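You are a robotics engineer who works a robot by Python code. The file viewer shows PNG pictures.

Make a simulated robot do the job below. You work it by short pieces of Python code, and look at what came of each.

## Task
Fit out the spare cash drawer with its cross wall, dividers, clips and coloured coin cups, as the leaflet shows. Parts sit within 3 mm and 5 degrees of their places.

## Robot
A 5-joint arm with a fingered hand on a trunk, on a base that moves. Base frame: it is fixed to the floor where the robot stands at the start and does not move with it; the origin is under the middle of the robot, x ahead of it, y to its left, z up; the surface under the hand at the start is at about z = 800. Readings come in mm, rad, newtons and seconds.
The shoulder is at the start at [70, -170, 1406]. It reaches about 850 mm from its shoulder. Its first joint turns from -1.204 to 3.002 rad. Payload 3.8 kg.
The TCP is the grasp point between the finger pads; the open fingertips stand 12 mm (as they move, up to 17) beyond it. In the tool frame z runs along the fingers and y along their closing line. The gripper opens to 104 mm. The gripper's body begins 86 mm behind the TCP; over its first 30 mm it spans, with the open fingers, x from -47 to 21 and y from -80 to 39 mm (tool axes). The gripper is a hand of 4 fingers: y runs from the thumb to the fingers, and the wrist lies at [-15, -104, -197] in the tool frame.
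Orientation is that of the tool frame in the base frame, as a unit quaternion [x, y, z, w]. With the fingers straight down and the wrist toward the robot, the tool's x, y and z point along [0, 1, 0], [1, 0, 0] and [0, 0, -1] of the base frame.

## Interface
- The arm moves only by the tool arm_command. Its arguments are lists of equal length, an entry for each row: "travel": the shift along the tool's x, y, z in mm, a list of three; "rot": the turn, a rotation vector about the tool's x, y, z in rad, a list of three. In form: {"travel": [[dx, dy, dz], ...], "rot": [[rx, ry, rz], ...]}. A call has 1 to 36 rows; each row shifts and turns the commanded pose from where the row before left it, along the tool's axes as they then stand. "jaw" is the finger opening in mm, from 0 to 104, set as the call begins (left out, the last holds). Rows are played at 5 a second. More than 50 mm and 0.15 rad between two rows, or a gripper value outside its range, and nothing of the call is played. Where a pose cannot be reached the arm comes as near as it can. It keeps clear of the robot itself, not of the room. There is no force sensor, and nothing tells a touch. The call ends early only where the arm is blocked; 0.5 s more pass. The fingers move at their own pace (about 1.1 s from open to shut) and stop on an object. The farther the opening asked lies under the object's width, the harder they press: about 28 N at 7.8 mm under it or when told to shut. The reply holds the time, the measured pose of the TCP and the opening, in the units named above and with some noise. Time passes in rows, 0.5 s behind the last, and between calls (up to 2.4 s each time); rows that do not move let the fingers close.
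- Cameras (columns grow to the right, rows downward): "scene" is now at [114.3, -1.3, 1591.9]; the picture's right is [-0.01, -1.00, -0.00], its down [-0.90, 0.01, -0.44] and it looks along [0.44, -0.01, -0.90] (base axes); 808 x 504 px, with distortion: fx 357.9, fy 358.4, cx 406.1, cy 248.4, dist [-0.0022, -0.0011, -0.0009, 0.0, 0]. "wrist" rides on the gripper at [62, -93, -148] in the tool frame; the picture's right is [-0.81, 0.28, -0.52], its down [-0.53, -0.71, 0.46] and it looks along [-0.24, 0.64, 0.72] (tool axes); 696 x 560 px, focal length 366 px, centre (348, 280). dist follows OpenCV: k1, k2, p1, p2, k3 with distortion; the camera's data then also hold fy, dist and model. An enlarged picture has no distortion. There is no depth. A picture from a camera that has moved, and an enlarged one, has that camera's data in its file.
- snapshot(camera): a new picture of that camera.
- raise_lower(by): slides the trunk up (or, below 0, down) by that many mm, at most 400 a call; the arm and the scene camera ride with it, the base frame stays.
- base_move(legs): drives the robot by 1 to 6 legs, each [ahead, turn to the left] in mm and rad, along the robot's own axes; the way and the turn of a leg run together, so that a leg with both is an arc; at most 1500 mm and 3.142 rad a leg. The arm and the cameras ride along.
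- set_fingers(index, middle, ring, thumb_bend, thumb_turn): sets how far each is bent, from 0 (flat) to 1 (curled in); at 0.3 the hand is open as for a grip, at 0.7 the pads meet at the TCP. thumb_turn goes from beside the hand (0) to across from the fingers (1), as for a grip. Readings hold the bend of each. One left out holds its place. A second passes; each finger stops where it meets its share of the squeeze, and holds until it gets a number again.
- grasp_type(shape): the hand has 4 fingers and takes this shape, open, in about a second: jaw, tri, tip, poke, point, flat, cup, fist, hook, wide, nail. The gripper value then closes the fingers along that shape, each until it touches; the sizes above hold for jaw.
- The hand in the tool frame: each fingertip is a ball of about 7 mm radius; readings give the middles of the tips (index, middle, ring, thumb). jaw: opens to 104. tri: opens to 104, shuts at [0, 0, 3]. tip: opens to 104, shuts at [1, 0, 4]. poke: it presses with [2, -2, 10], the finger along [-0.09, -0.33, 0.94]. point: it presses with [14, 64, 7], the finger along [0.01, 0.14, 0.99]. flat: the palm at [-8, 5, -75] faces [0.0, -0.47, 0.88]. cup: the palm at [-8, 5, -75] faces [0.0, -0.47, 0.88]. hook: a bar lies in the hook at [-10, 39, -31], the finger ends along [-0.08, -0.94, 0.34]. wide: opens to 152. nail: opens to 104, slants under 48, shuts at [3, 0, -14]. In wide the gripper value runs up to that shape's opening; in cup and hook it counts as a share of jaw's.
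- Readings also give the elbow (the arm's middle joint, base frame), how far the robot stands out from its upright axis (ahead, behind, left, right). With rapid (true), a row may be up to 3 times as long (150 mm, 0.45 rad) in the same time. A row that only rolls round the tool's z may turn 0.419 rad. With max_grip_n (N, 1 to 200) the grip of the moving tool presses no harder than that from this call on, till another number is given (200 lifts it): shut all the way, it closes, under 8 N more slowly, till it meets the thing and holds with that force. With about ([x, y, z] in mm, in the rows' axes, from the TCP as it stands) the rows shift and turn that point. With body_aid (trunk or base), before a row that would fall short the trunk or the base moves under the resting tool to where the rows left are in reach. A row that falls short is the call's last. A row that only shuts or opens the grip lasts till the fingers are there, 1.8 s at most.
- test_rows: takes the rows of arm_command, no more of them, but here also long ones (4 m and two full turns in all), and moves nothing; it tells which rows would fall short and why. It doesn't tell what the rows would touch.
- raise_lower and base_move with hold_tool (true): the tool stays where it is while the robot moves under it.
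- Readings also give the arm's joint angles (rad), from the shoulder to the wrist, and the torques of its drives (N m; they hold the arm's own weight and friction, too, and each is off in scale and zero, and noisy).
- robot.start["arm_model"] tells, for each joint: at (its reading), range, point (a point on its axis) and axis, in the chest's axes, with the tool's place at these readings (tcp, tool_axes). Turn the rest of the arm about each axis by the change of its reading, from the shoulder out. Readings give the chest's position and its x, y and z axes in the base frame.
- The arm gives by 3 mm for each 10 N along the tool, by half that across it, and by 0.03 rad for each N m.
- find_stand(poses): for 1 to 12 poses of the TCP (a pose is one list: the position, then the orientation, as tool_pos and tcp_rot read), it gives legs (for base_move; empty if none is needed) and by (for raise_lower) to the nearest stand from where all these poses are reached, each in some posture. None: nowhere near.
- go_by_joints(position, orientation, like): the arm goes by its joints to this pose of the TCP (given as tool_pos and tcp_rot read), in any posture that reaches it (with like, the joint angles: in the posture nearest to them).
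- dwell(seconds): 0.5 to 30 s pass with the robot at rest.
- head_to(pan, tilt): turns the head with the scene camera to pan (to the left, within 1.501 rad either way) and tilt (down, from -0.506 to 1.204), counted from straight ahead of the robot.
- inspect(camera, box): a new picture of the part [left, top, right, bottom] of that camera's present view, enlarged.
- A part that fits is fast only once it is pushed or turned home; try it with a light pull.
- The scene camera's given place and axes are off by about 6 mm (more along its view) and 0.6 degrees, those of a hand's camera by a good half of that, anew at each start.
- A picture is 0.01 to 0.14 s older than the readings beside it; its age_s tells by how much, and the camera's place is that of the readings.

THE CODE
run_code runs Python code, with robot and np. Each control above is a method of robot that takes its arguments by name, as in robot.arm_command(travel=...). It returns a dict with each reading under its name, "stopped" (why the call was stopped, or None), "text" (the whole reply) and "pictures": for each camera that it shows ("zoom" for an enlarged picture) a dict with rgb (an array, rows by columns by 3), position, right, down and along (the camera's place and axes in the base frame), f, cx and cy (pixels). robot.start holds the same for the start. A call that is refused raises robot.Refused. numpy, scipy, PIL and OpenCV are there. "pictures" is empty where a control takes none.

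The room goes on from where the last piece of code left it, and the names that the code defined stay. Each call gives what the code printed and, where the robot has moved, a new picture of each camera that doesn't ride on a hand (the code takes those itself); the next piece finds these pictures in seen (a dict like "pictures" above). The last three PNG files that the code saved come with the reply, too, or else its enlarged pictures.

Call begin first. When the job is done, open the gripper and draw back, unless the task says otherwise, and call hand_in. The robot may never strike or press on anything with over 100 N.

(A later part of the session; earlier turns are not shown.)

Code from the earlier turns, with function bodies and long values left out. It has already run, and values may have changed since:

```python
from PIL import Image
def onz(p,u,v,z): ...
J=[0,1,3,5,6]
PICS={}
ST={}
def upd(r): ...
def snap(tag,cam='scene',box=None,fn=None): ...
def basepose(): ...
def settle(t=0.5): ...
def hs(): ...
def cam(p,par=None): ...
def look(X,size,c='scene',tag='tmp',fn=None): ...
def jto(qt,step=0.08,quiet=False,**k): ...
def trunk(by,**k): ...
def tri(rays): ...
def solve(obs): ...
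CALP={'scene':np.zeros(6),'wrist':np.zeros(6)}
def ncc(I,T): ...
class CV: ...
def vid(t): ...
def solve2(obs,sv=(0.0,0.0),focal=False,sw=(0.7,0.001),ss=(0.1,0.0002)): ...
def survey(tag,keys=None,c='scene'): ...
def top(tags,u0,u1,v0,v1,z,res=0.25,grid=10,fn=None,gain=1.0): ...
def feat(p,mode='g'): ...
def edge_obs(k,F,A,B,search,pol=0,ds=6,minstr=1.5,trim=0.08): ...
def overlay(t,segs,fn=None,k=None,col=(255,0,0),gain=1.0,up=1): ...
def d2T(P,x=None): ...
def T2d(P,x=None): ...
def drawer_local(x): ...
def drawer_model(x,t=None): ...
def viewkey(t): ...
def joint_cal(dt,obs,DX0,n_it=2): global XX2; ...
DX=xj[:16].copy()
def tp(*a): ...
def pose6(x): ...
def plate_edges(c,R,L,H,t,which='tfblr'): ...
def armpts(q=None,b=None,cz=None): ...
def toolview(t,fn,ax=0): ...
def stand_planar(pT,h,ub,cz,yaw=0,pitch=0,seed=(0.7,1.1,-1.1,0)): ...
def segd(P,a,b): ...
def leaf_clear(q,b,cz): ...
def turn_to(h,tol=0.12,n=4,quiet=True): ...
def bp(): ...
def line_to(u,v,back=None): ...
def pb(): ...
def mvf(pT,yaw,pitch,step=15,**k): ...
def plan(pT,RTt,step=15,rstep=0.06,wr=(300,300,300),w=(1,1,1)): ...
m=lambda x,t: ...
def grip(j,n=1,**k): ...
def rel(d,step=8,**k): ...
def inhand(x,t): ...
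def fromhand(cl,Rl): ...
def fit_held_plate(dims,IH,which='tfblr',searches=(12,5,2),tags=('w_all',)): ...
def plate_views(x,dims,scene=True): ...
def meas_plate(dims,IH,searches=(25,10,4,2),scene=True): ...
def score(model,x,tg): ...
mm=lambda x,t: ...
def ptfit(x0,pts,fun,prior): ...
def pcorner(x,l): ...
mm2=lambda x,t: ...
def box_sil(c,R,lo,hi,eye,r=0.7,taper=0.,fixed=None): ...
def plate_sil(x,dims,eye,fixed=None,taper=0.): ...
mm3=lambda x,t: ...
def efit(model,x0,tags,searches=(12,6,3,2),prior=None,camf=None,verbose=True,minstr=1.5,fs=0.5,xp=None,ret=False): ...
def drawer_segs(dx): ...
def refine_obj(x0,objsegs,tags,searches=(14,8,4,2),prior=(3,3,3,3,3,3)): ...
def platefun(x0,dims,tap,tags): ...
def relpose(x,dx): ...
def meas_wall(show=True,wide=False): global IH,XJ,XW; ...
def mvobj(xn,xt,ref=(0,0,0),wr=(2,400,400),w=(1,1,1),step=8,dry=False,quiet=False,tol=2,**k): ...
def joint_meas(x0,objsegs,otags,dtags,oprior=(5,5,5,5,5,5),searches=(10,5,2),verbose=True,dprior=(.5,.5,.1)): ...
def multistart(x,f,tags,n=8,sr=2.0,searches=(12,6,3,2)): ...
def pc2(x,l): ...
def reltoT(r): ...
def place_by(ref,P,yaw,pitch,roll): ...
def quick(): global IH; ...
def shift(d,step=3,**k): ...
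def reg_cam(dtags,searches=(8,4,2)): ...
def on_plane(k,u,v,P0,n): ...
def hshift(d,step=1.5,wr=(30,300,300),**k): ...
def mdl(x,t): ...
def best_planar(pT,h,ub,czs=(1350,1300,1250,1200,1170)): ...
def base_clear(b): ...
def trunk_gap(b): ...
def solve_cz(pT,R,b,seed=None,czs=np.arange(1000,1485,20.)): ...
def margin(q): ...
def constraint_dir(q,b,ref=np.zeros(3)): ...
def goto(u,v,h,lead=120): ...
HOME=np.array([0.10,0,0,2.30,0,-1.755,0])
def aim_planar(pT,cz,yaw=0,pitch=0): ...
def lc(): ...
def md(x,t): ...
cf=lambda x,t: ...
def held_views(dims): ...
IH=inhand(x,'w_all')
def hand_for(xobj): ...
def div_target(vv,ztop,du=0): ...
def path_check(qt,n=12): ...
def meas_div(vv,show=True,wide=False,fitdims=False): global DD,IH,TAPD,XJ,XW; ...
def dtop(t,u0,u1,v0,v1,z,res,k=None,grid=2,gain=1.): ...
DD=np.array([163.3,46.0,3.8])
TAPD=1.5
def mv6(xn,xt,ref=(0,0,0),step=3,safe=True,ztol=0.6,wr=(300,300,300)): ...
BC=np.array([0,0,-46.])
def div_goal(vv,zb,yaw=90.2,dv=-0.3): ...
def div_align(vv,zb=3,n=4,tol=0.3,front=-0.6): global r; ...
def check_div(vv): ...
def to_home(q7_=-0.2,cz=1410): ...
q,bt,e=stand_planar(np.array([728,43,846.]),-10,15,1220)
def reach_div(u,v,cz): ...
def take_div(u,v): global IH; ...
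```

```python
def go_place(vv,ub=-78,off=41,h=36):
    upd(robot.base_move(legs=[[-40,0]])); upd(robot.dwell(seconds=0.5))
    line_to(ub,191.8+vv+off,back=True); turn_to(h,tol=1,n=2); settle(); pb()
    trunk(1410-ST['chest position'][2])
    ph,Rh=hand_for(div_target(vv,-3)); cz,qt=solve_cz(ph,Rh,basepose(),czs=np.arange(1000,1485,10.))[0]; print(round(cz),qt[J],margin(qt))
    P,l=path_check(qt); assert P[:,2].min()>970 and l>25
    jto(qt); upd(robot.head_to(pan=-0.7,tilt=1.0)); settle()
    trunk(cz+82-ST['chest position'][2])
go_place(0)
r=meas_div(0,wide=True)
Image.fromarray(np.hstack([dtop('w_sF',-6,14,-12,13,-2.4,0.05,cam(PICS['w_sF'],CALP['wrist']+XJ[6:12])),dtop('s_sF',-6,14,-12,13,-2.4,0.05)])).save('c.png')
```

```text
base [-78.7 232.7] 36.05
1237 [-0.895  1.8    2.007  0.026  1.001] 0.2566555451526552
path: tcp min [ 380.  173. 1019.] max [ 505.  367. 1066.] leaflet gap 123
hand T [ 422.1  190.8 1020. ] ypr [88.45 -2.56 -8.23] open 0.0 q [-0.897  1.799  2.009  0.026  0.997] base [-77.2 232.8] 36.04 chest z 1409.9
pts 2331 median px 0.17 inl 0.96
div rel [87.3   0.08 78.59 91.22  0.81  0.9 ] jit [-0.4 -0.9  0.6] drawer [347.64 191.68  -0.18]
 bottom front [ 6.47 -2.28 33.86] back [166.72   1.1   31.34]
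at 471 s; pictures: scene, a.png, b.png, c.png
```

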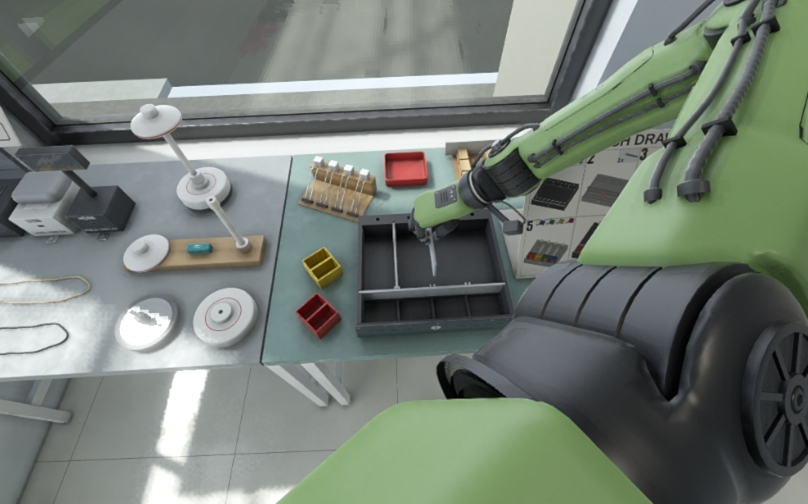

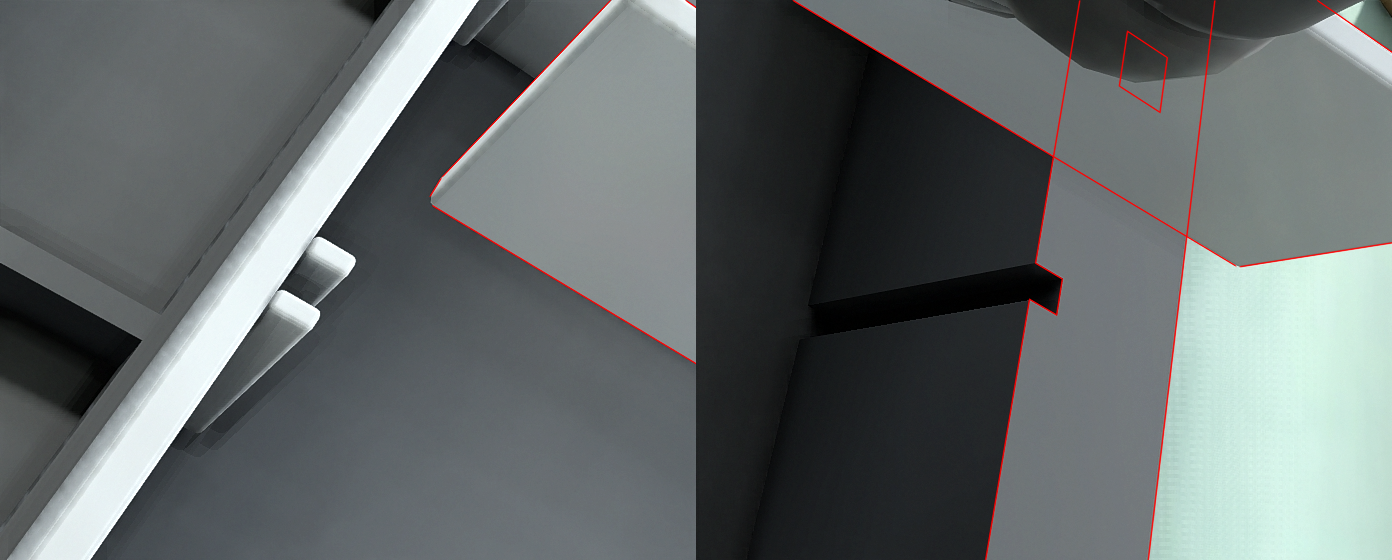

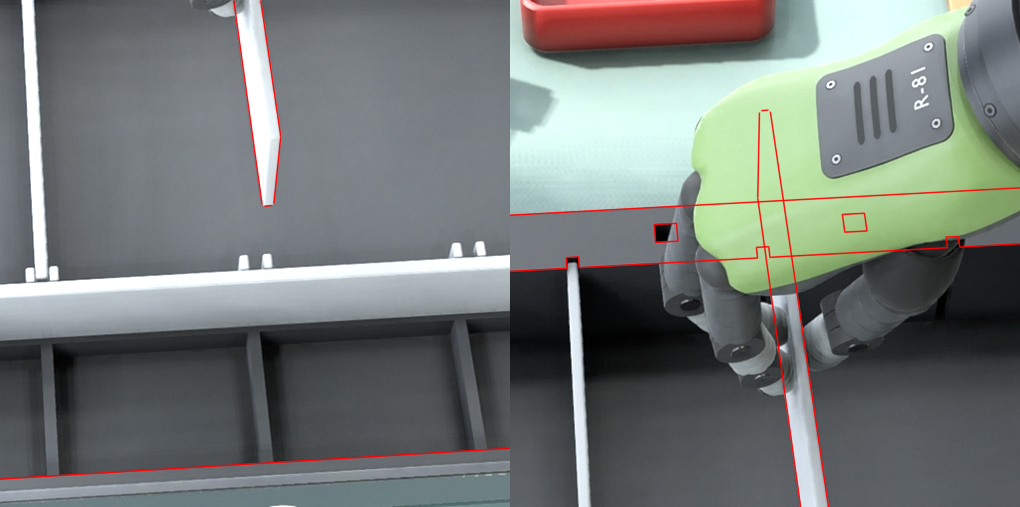

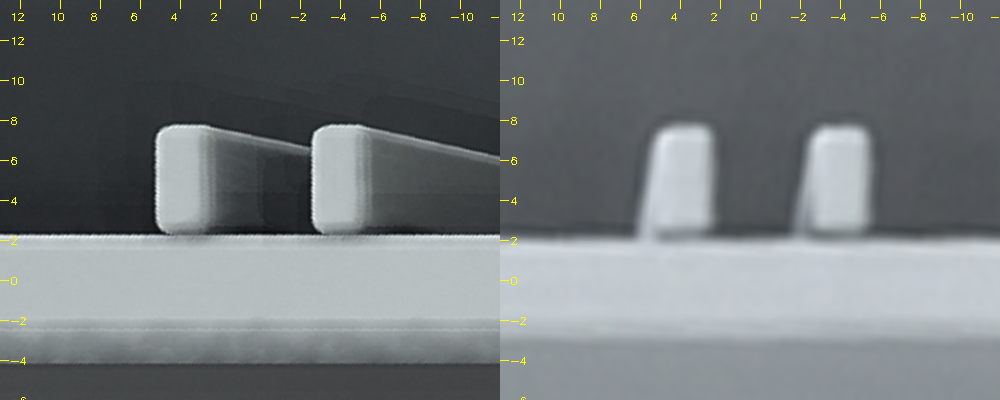

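```python
mv6(XW,div_goal(0,9,yaw=90.05,dv=-0.1),ref=BC); r=meas_div(0,show=False)
ok=div_align(0,zb=4,n=4,tol=0.4,front=-0.15)
if ok:
    c,R=pose6(r); trunk(-((c+R@BC)[2]+8)); r=meas_div(0); print(ST['fingertips'])
```

```text
mv6 trunk -22.5 resid [-0. -0.] [ 0. -0. -0.] marg 0.27
pts 1985 median px 0.13 inl 0.96
div rel [84.38 -0.78 55.78 88.66 -0.5   0.47] jit [-1.   0.1 -0.5] drawer [347.49 191.68  -0.19]
 bottom front [ 3.88  1.5  10.44] back [164.14  -2.23   9.12]
 mv6 trunk -6.5 resid [-0. -0.] [ 0. -0.  0.] marg 0.26
pts 1965 median px 0.13 inl 0.96
div rel [85.04  0.   49.4  89.94 -0.53  0.02] jit [-0.2 -0.5  0.5] drawer [347.57 191.74  -0.19]
 bottom front [4.87 0.51 3.44] back [165.17   0.34   3.37]
 mv6 trunk 0.8 resid [0. 0.] [-0.  0. -0.] marg 0.26
pts 1965 median px 0.13 inl 0.97
div rel [84.73 -0.46 49.58 89.94  0.26  0.1 ] jit [-0.4  0.3  1.2] drawer [347.58 191.72  -0.2 ]
 bottom front [ 4.5  -0.58  3.72] back [164.8   -0.76   3.44]
 mv6 trunk -0.0 resid [-0. -0.] [ 0. -0.  0.] marg 0.26
pts 1969 median px 0.13 inl 0.97
div rel [85.02  0.28 49.36 89.93  0.23  0.09] jit [-1.2 -0.2  0.2] drawer [347.59 191.75  -0.19]
 bottom front [4.8  0.18 3.48] back [165.09  -0.     3.23]
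aligned 0.33
pts 1967 median px 0.14 inl 0.96
div rel [85.16  0.53 38.34 90.01  0.27  0.05] jit [-0.5  0.4  0.3] drawer [347.58 191.72  -0.16]
 bottom front [ 4.97  0.3  -7.59] back [165.27   0.33  -7.73]
[[8.2, 4.4, 3.6], [-9.1, 6.4, 2.7], [-25.3, -3.5, -64.3], [-0.6, -8.4, 2.4]]
at 481 s; pictures: scene, a.png, b.png
```

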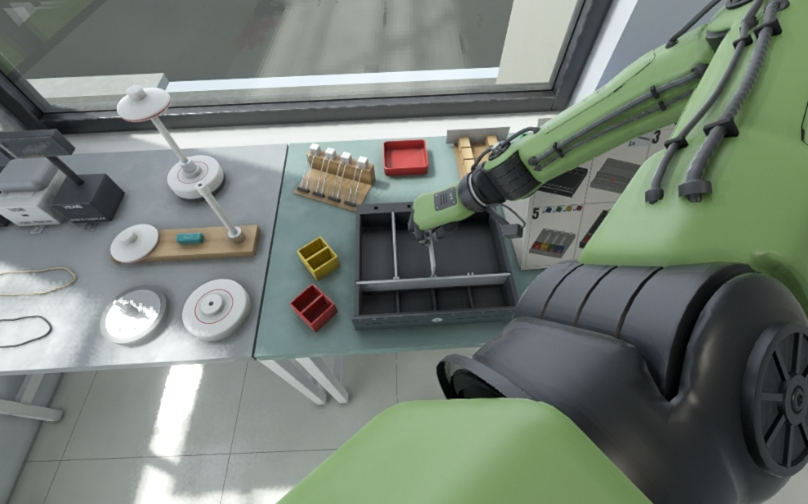

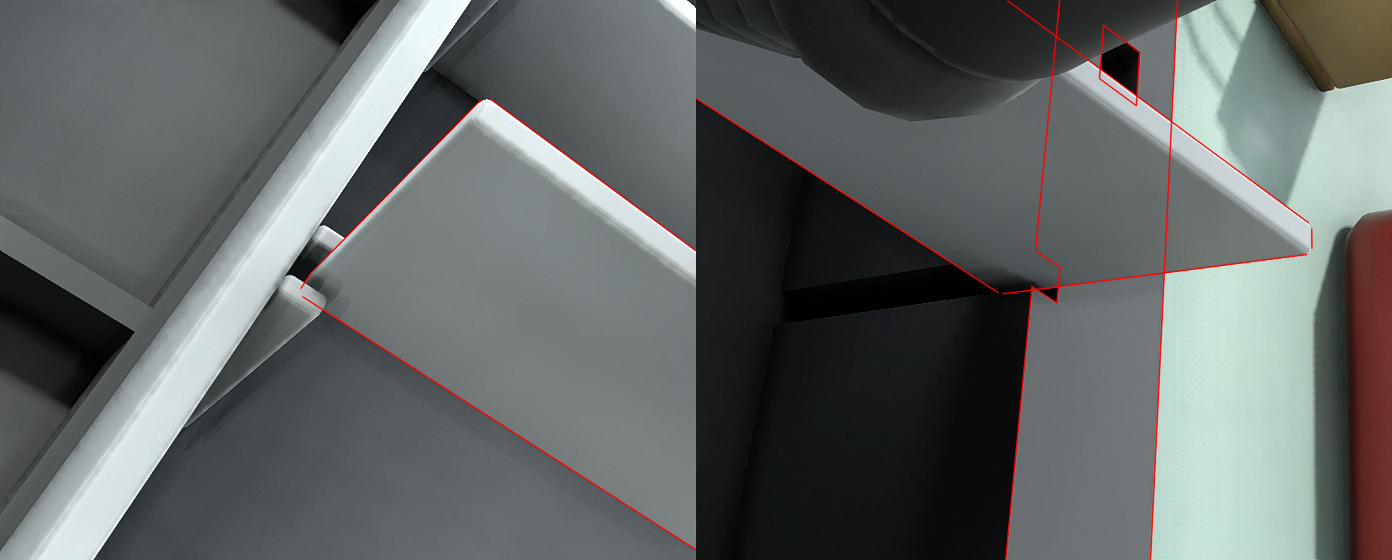

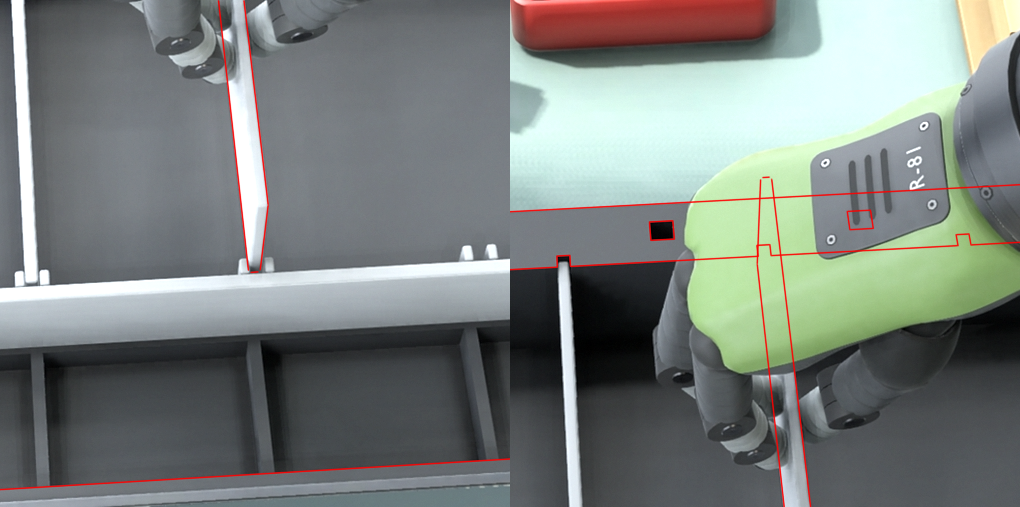

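```python
def finish_div(vv):
    global r
    trunk(-20); r=meas_div(vv,show=False)
    assert abs(r[5])<2 and r[2]<21
    trunk(-(r[2]+2.0)); print(ST['joint torques']); look(d2T([12,vv,-3]),70,'wrist',tag='t',fn='b.png')
    grip(15); trunk(60); check_div(vv)
finish_div(0)
```

```text
pts 2089 median px 0.16 inl 0.95
div rel [85.04  0.79 18.34 89.73  0.21  0.26] jit [-1.  -0.8  0.4] drawer [347.58 191.67  -0.18]
 bottom front [  4.68   0.99 -27.3 ] back [164.97   0.24 -28.03]
[8.77, 5.61, -0.2, 1.08, 0.19, 0.37, 0.02]
open 14.7 [0.65, 0.65, 0.95, 0.65, 1.0] [[9.1, 14.4, 3.9], [-9.0, 14.9, 4.0], [-24.9, -7.3, -54.6], [-0.1, -14.7, 3.7]]
pts 904 median px 0.24 inl 0.99
pts 210 median px 0.12 inl 0.99
top front, back z [ 0.77 -1.18 -0.4   0.  ] drawer [347.617 191.748  -0.171]
at 488 s; pictures: scene, b.png, a.png
```

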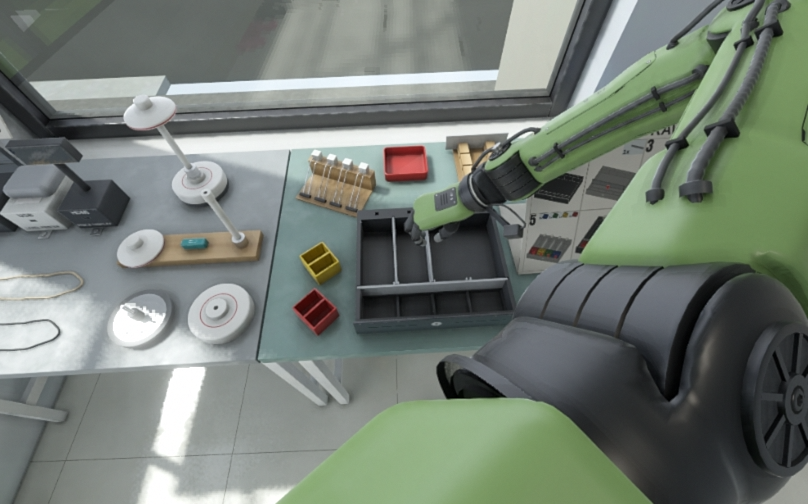

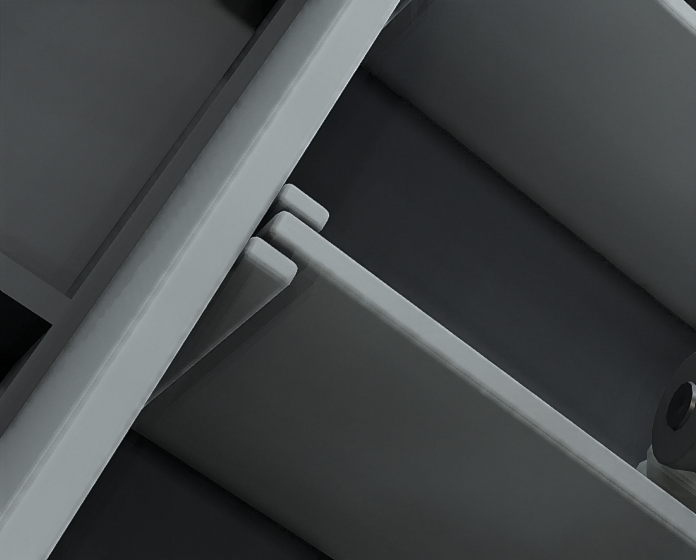

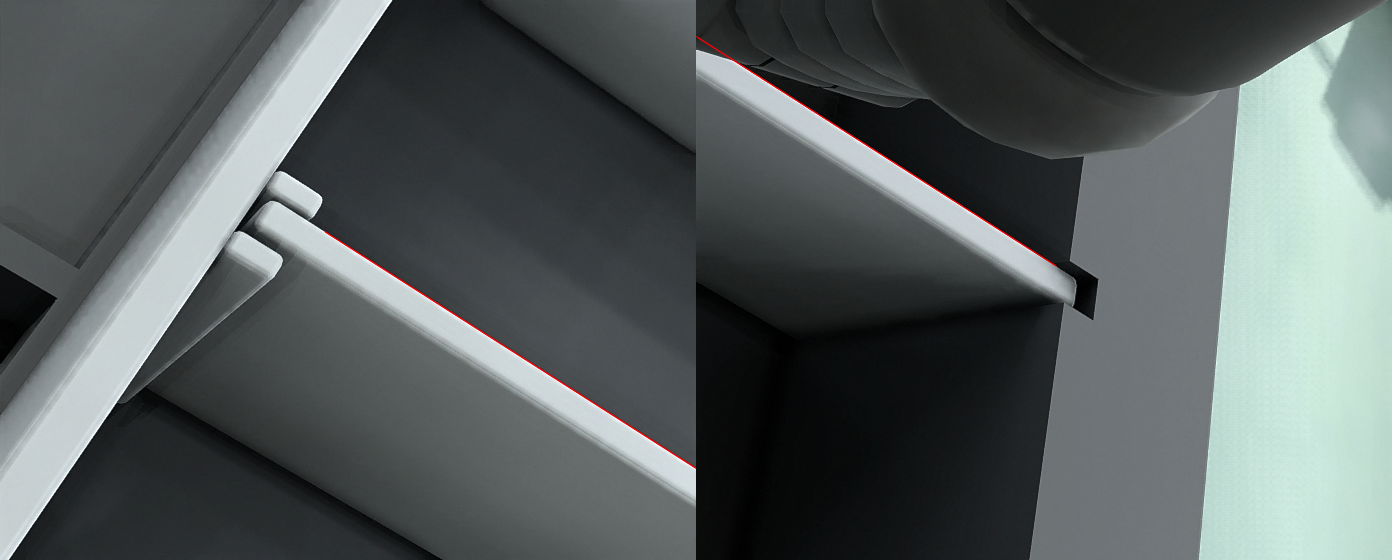

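```python
def check_div(vv,snapit=True):
    if snapit:
        for nm,P,cm,s in(('w_sF',[12,vv,-3],'wrist',70),('w_sB',[160,vv,-3],'wrist',80),('w_B',[20,140,0],'wrist',160),('w_M',[85,vv,-3],'wrist',170),('s_sF',[30,vv,0],'scene',100),('s_B',[60,130,0],'scene',200)): look(d2T(P),s,cm,tag=nm)
        snap('w_all','wrist')
    X,camf=reg_cam(['w_sF','w_sB','w_B','w_M','w_all','s_sF','s_B']); dxx=np.r_[X[12:15],DX[3]]
    def mdl(x,t):
        zf,zb,vf,vb,zw=x; L=lambda a,b:(d2T(a,dxx),d2T(b,dxx),0)
        e=cam(PICS[t])['position']; side=1 if T2d(e)[1]<vv else -1
        return [L([9,vf+side*1.7,zf-.2],[162,vb+side*1.7,zb-.2])]
    x=efit(mdl,[-2,-2,vv,vv,0],['w_sF','w_sB','w_M','s_sF'],camf=lambda x,t:camf(X,t),searches=(8,4,2),prior=[5,5,.6,.3,1]); print('top front, back z; v',x[:4].round(2),'drawer',X[12:15])
    Image.fromarray(np.hstack([overlay(t,mdl(x,t),k=camf(X,t),gain=1.2) for t in('w_sF','w_sB')])).save('a.png')
    Image.fromarray(overlay('s_sF',mdl(x,'s_sF'),up=3)[500:1100,900:1500]).save('b.png')
check_div(0,False)
```

```text
pts 904 median px 0.24 inl 0.99
pts 263 median px 0.09 inl 0.99
top front, back z; v [-1.56 -1.29  0.88  0.06] drawer [347.617 191.748  -0.171]
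at 488 s; pictures: a.png, b.png
```

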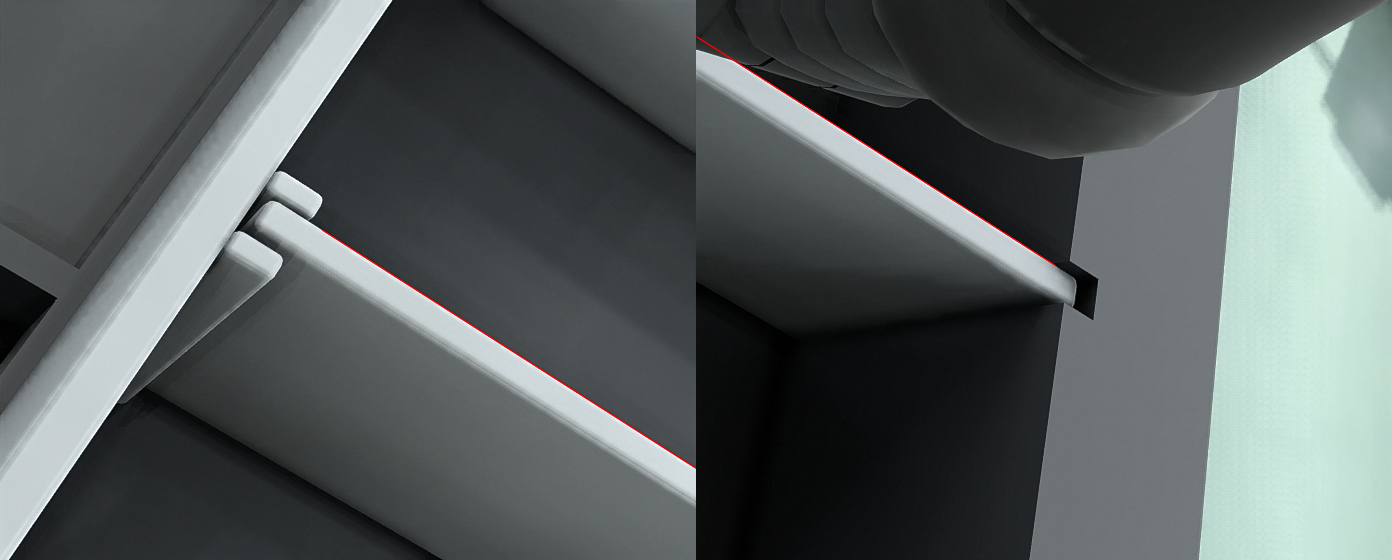

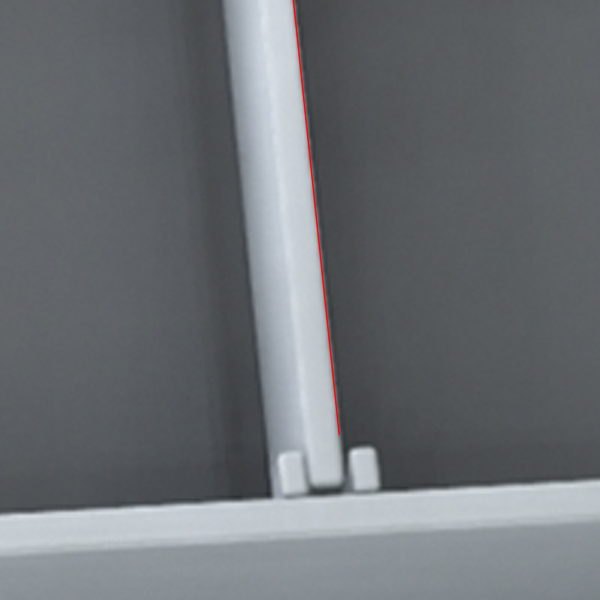

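```python
to_home()
for h_,ub,cz in((-10,30,1170),(-10,30,1140),(-9,30,1160),(-9,35,1160),(-9,40,1180)):
    q,bt,e=stand_planar(np.array([770,42,846.]),h_,ub,cz); print(h_,ub,cz,q[J],bt,round(e,3),leaf_clear(q,bt,cz).round(),base_clear(bt).round(),trunk_gap(bt).round())
```

```text
path: tcp min [ 379.  173. 1019.] max [ 502.  365. 1066.] leaflet gap 123
hand T [ 381.1  365.9 1067.4] ypr [45.25  0.39 -6.91] open 14.7 q [ 0.099  0.     2.304 -1.752 -0.201] base [-80.4 232.6] 36.04 chest z 1410.4
-10 30 1170 [ 1.136  0.     0.502 -0.98  -0.219] [ 30.    337.419  -0.175] 0.0 [ 92.  22.  95. 182. 236. 161.] 27.0 53.0
-10 30 1140 [ 1.139  0.     0.6   -1.082 -0.219] [ 30.    337.408  -0.175] 0.0 [ 81.  23.  95. 182. 236. 161.] 27.0 53.0
-9 30 1160 [ 1.096  0.     0.622 -1.062 -0.197] [ 30.    322.817  -0.157] 0.0 [ 79.  18.  94. 182. 236. 160.] 35.0 54.0
-9 35 1160 [ 1.063  0.     0.691 -1.099 -0.197] [ 35.    322.023  -0.157] 0.0 [ 74.  19.  94. 182. 236. 160.] 31.0 49.0
-9 40 1180 [ 1.024  0.     0.701 -1.07  -0.197] [ 40.    321.236  -0.157] 0.0 [ 78.  18.  94. 182. 236. 160.] 28.0 44.0
at 497 s; pictures: scene
```

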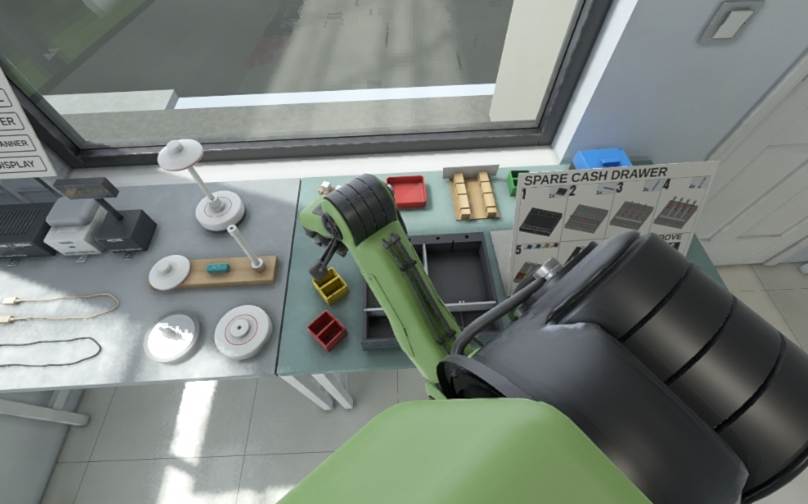

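```python
for t,uvs in(('A_rackL',[(400,45),(400,118)]),('B_rackL',[(400,62),(400,158)])):
    print(t,[[onz(cam(PICS[t]),*uv,z).round()[0] for z in(799,830)] for uv in uvs])
q,bt,e=stand_planar(np.array([770,42,846.]),-9,30,1160)
upd(robot.head_to(pan=-0.25,tilt=0.7))
goto(bt[0],bt[1],-9,lead=110); hs()
```

```text
A_rackL [[np.float64(886.0), np.float64(853.0)], [np.float64(826.0), np.float64(796.0)]]
B_rackL [[np.float64(889.0), np.float64(848.0)], [np.float64(808.0), np.float64(771.0)]]
base [ 29.7 321.7] -9.0
hand T [ 446.9   91.2 1067.6] ypr [ 0.29  0.44 -7.03] open 14.7 q [ 0.098  0.     2.304 -1.752 -0.204] base [ 29.7 321.7] -9.0 chest z 1410.7
at 513 s; pictures: scene
```

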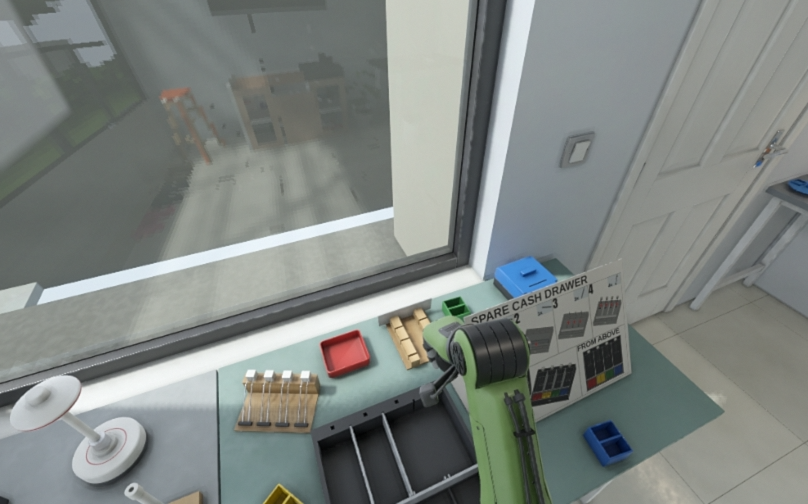

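```python
xd=reach_div(769.5,42,1160)
```

```text
-8.931570944875052 [ 1.092  0.     0.63  -1.067 -0.192]
 resid [-0. -0.  0.] [ 0. -0.  0.]
hand T [ 631.4   63.3 1064.5] ypr [-0.13  0.31 -6.49] open 14.7 q [ 0.735 -0.002  1.682 -1.768 -0.192] base [ 30.3 319.6] -8.99 chest z 1301.6
leaflet gaps [146. 119.  93. 103.  68. 145.]
 resid [ 0.  0. -0.] [-0.  0. -0.]
hand T [769.   40.1 895. ] ypr [-0.16 -0.   -6.7 ] open 14.7 q [ 1.124  0.     0.731 -1.201 -0.194] base [ 29.8 320.9] -9.0 chest z 1160.6
leaflet gaps [ 79.  14.  93. 163. 213. 148.]
pts 210 median px 0.24 inl 0.9
[770.17  31.68 853.81   0.06   0.02  -0.03]
at 525 s; pictures: scene, a.png
```

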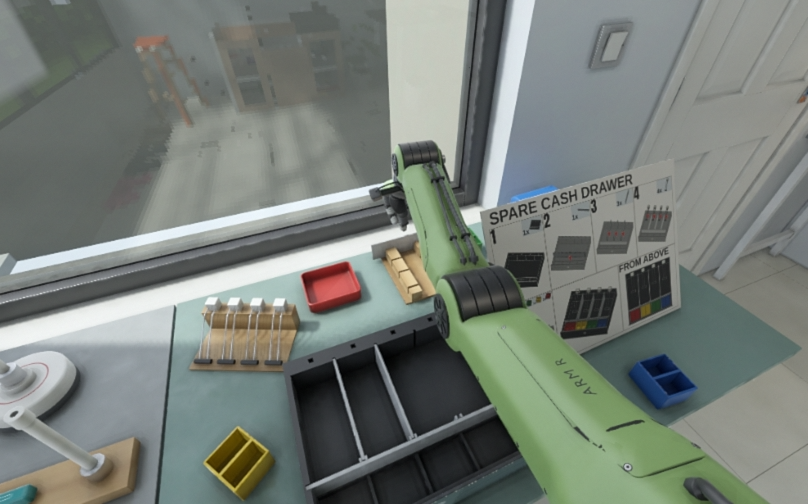

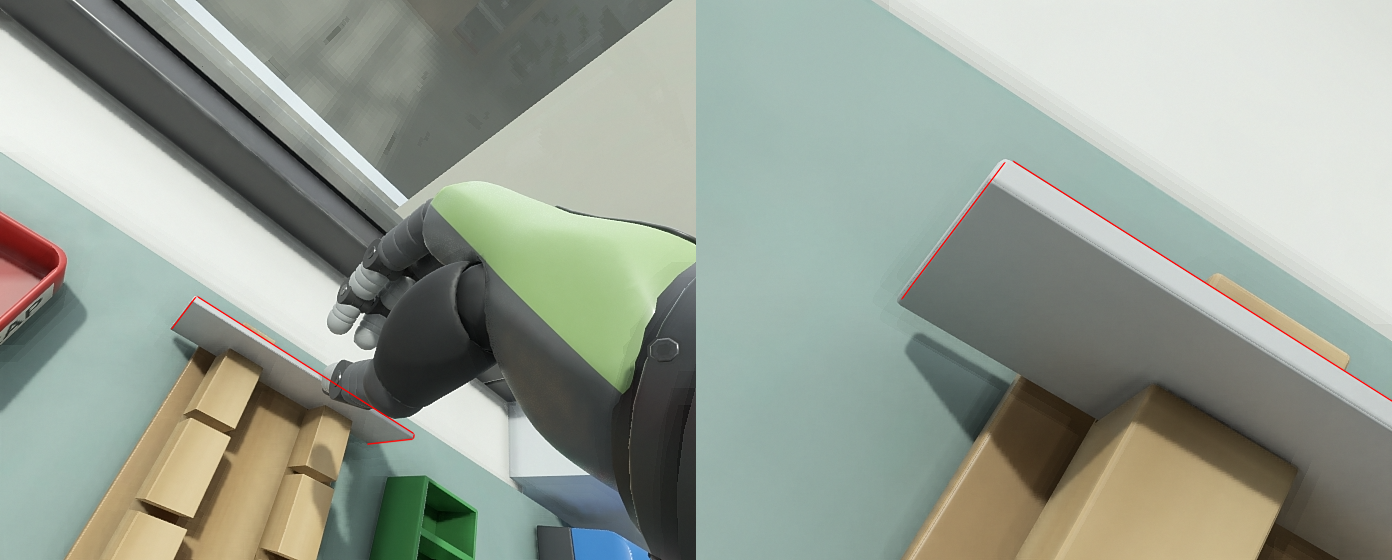

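```python
look([740,-105,830],140,'wrist',tag='G2')
take_div(770,42)
```

```text
resid [-0. -0.  0.] [ 0. -0.  0.]
hand T [770.3  43.1 846.6] ypr [-0.07 -0.03 -6.48] open 14.7 q [ 1.091 -0.003  0.628 -1.063 -0.192] base [ 29.8 320.9] -8.99 chest z 1160.6
leaflet gaps [ 78.  18.  93. 181. 236. 160.]
open 0.1 [0.69, 0.7, 1.0, 0.7, 1.0] [[8.8, 6.1, 4.5], [-10.0, 6.7, 4.7], [-24.6, -5.4, -64.7], [0.9, -7.2, 3.1]]
path: tcp min [ 501.  239. 1033.] max [ 820.  297. 1079.] leaflet gap 187
hand T [ 498.3  239.1 1044.7] ypr [18.99  0.78 -6.73] open 0.1 q [ 0.101  0.     2.3   -1.758 -0.197] base [ 29.8 320. ] 10.01 chest z 1389.7
[ 502.845  229.532 1055.311   20.056    3.853    0.499] 389
at 545 s; pictures: scene, a.png, b.png
```

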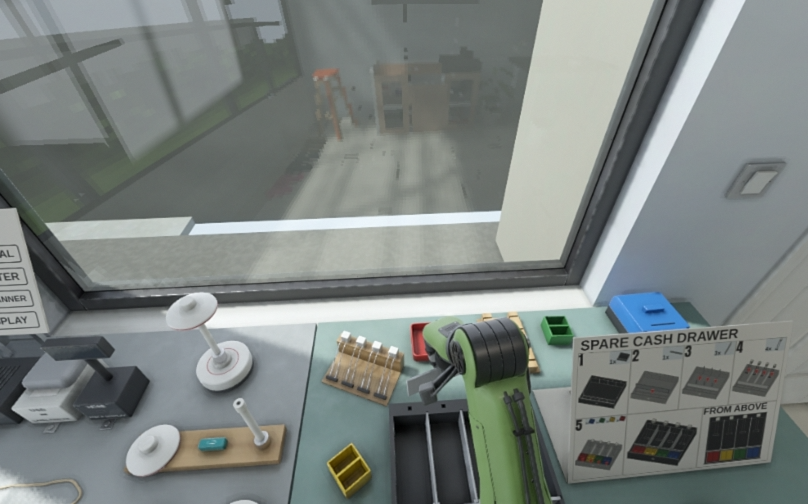

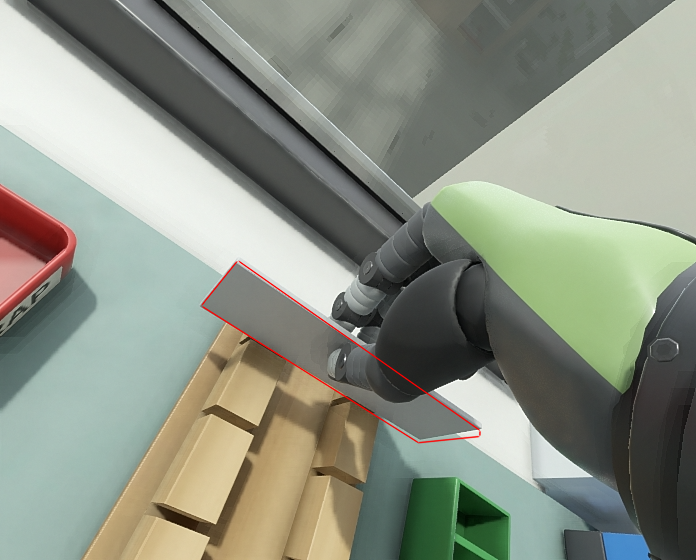

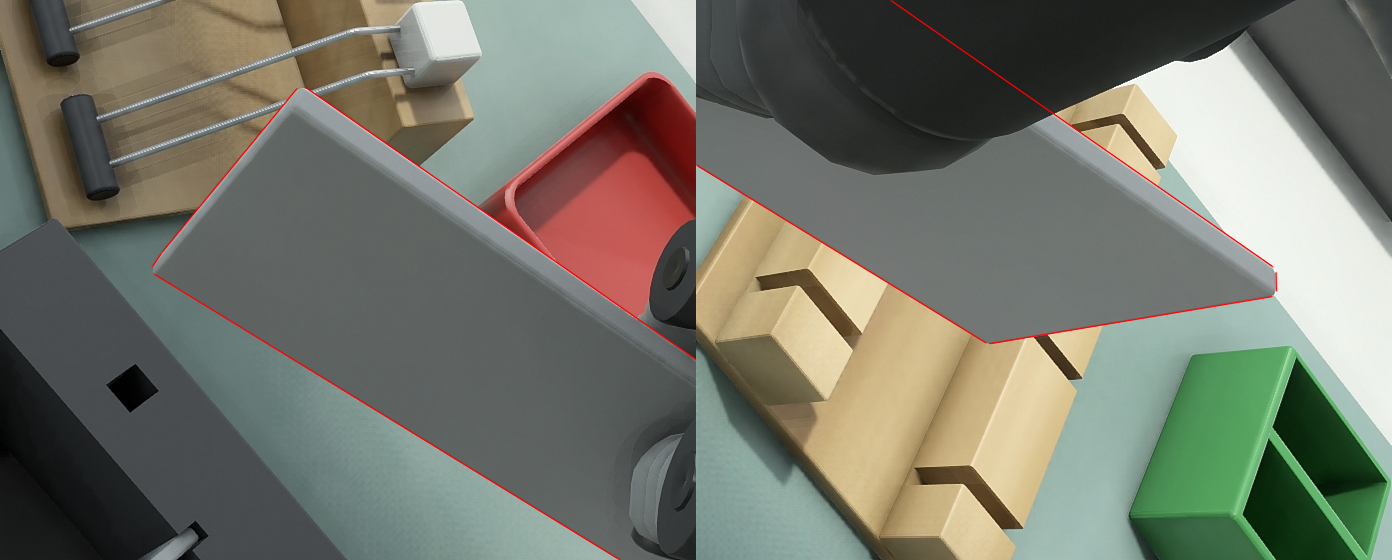

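```python
snap('Gs',box=[500,290,620,365])
go_place(-71.5); lc()
r=meas_div(-71.5,wide=True)
Image.fromarray(np.hstack([dtop('w_sF',-6,14,-84,-59,-2.0,0.05,cam(PICS['w_sF'],CALP['wrist']+XJ[6:12])),dtop('s_sF',-6,14,-84,-59,-2.0,0.05)])).save('c.png')
print(leaf_clear(np.array(ST['joint angles']),basepose(),ST['chest position'][2]-82))
```

```text
base [-77.6 162.7] 36.07
1236 [-0.898  1.801  1.99   0.063  1.007] 0.2539481560695074
path: tcp min [ 380.  103. 1020.] max [ 507.  296. 1067.] leaflet gap 54
hand T [ 423.1  119.3 1018.3] ypr [88.58 -2.99 -6.97] open 0.1 q [-0.899  1.803  1.99   0.063  1.012] base [-77.9 161.6] 36.07 chest z 1411.3
leaflet gaps [276.  85.  59.  69.  72.  92.]
pts 2577 median px 0.2 inl 0.97
div rel [ 86.33 -71.6   76.67  90.46   0.92   1.11] jit [0.3 1.2 0.1] drawer [347.58 191.69  -0.16]
 bottom front [  5.31 -72.96  32.24] back [165.58 -71.74  29.13]
[213.529  43.916  26.492  39.615  66.     53.769]
at 570 s; pictures: scene, a.png, b.png, c.png
```

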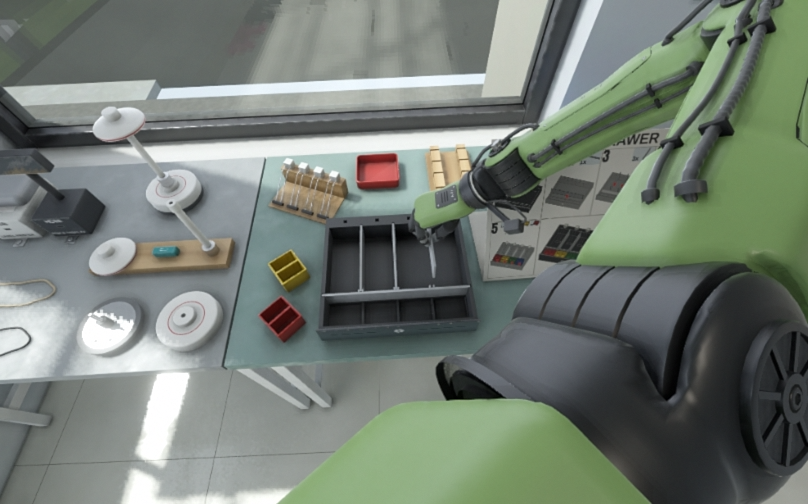

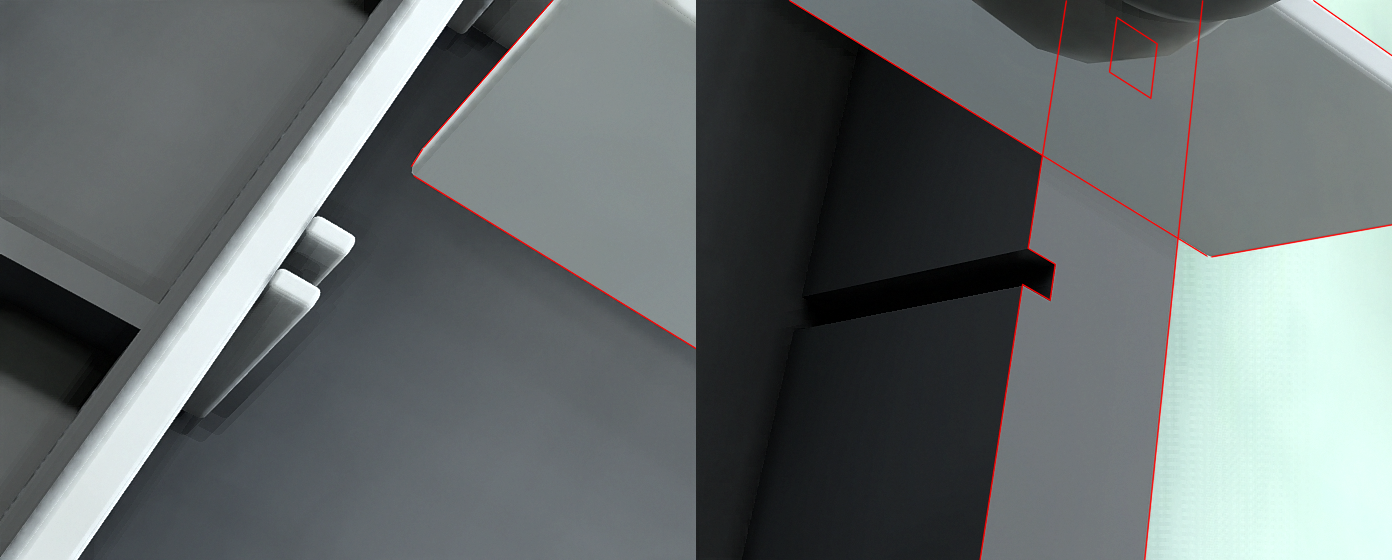

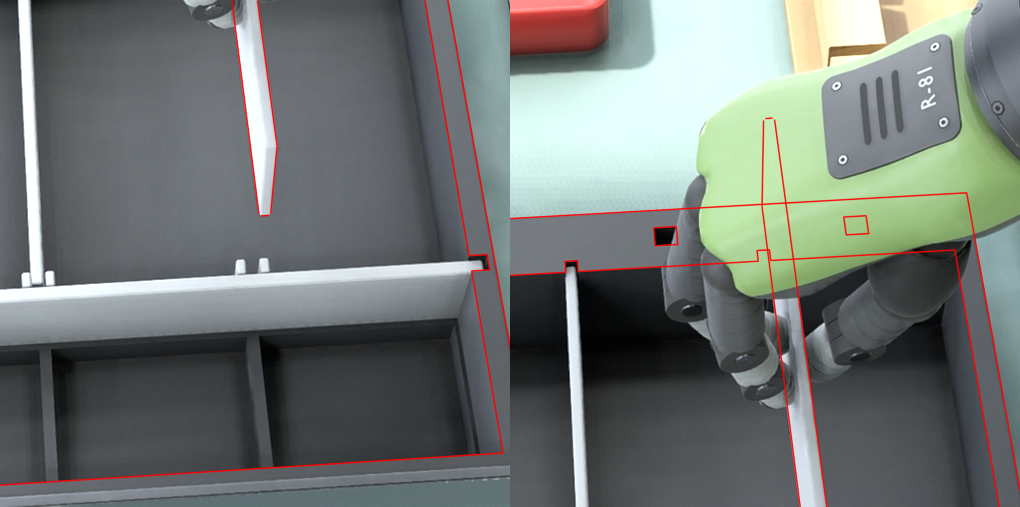

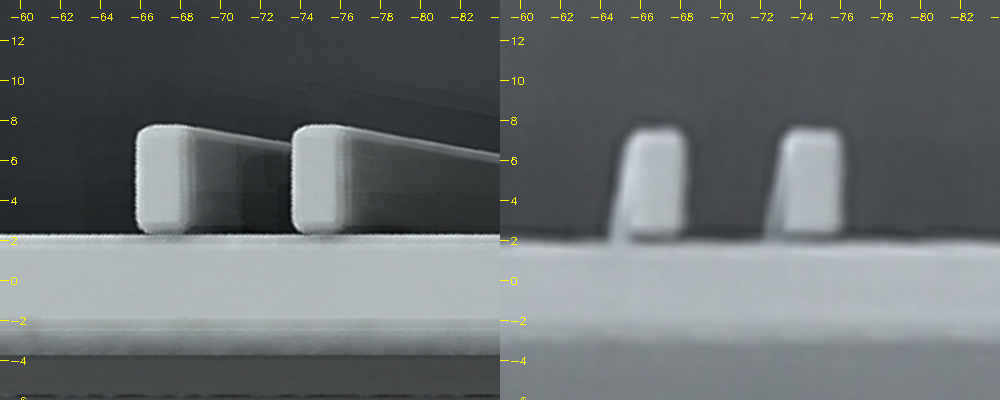

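```python
mv6(XW,div_goal(-71.5,9,yaw=89.8,dv=0.25),ref=BC); r=meas_div(-71.5,show=False)
ok=div_align(-71.5,zb=4,n=5,tol=0.4,front=0.5)
if ok:
    c,R=pose6(r); trunk(-((c+R@BC)[2]+8)); r=meas_div(-71.5); print(ST['fingertips'])
```

```text
mv6 trunk -21.3 resid [-0. -0.] [ 0. -0. -0.] marg 0.26
pts 2490 median px 0.19 inl 0.98
div rel [ 84.19 -70.32  54.82  89.95  -0.02  -0.36] jit [ 0.4 -0.2 -0.2] drawer [347.59 191.68  -0.17]
 bottom front [  4.33 -70.24   8.32] back [164.63 -70.38   9.32]
 mv6 trunk -4.4 resid [-0. -0.] [ 0. -0. -0.] marg 0.26
pts 2457 median px 0.28 inl 0.93
div rel [ 81.11 -72.4   50.83  88.49  -0.13  -0.94] jit [-0.6  0.6  0.2] drawer [347.61 191.54  -0.17]
 bottom front [  1.76 -70.2    3.51] back [161.98 -74.43   6.15]
 mv6 trunk -4.2 resid [-0. -0.] [ 0. -0. -0.] marg 0.26
pts 2420 median px 0.26 inl 0.93
div rel [ 81.47 -72.51  51.    88.98  -0.42  -0.86] jit [-0.8 -0.  -1.2] drawer [347.64 191.62  -0.17]
 bottom front [  2.04 -70.75   3.81] back [162.29 -73.61   6.22]
 mv6 trunk -4.3 resid [-0. -0.] [ 0. -0. -0.] marg 0.26
pts 2453 median px 0.21 inl 0.96
div rel [ 83.45 -76.21  55.76  90.98  -1.95   1.47] jit [-0.2  0.8 -0.5] drawer [347.58 191.55  -0.17]
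 bottom front [  2.13 -76.1   11.86] back [162.35 -73.23   7.74]
 mv6 trunk -8.6 resid [-0. -0.] [ 0. -0. -0.] marg 0.26
pts 2374 median px 0.21 inl 0.96
div rel [ 81.45 -73.07  53.09  90.64  -1.1   -1.91] jit [-0.8  1.2 -0.6] drawer [347.72 191.59  -0.15]
 bottom front [  2.88 -73.01   4.45] back [163.08 -71.31   9.8 ]
 mv6 trunk -5.9 resid [-0. -0.] [-0. -0. -0.] marg 0.25
pts 2396 median px 0.19 inl 0.94
div rel [ 83.59 -70.14  48.76  89.78   0.26  -5.  ] jit [-0.1 -0.1 -0.4] drawer [347.65 191.56  -0.16]
 bottom front [  7.75 -70.08  -4.04] back [167.44 -70.65   9.91]
at 586 s; pictures: scene, 2332_zoom.png, 2334_zoom.png, 2336_zoom.png
```

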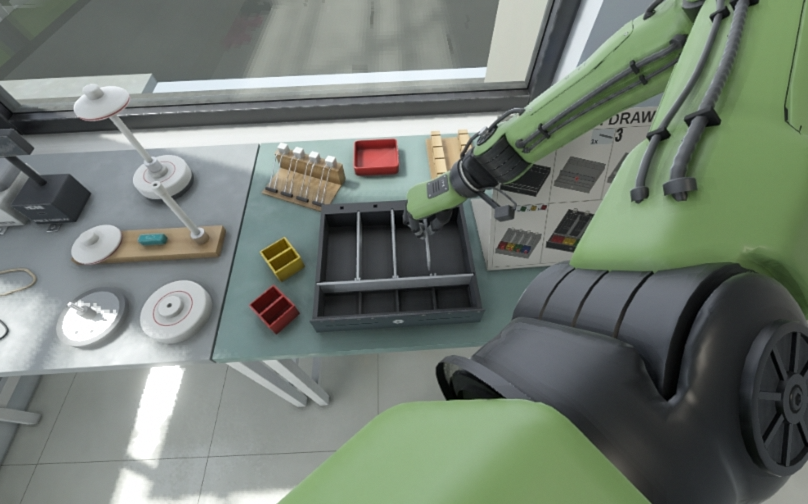

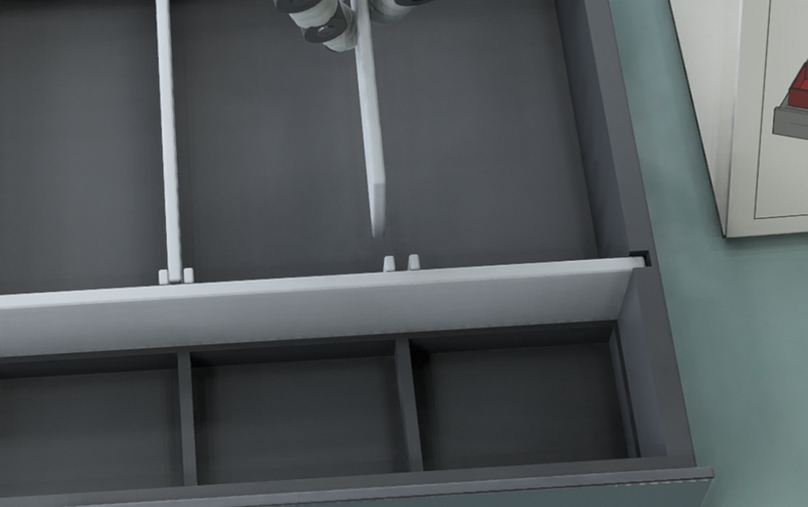

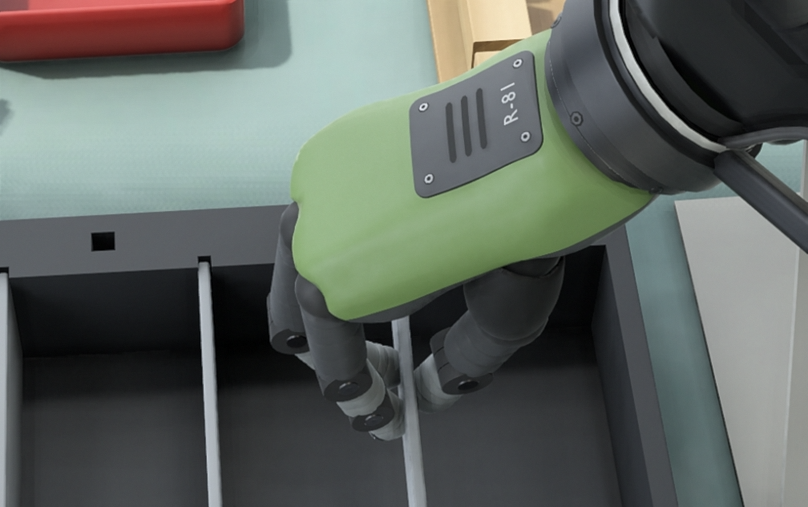

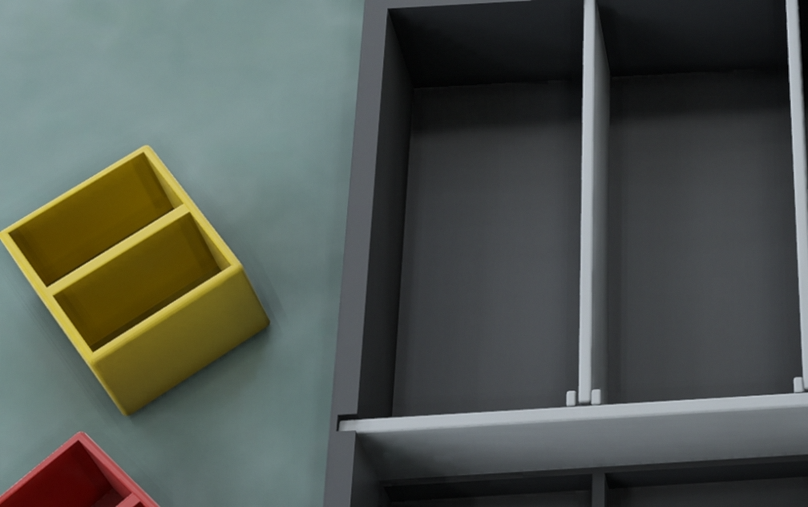

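```python
hs(); print(ST['fingertips']); lc()
f=platefun(XW,DD,TAPD,['w_all','w_L','w_R'])
overlay('w_all',f(XW,'w_all'),'a.png',up=2); Image.fromarray(np.hstack([overlay(t,f(XW,t)) for t in('w_L','w_R')])).save('b.png')
```

```text
hand T [433.3 127.5 887.6] ypr [88.3  -0.51 -6.12] open 0.1 q [-0.897  1.904  1.983  0.058  1.112] base [-78.1 160.7] 36.07 chest z 1268.3
[[7.9, 7.1, 4.1], [-9.6, 5.8, 2.9], [-25.4, -4.4, -64.5], [0.0, -6.4, 2.8]]
leaflet gaps [243.  56.  44.  56.  76.  70.]
at 586 s; pictures: a.png, b.png
```

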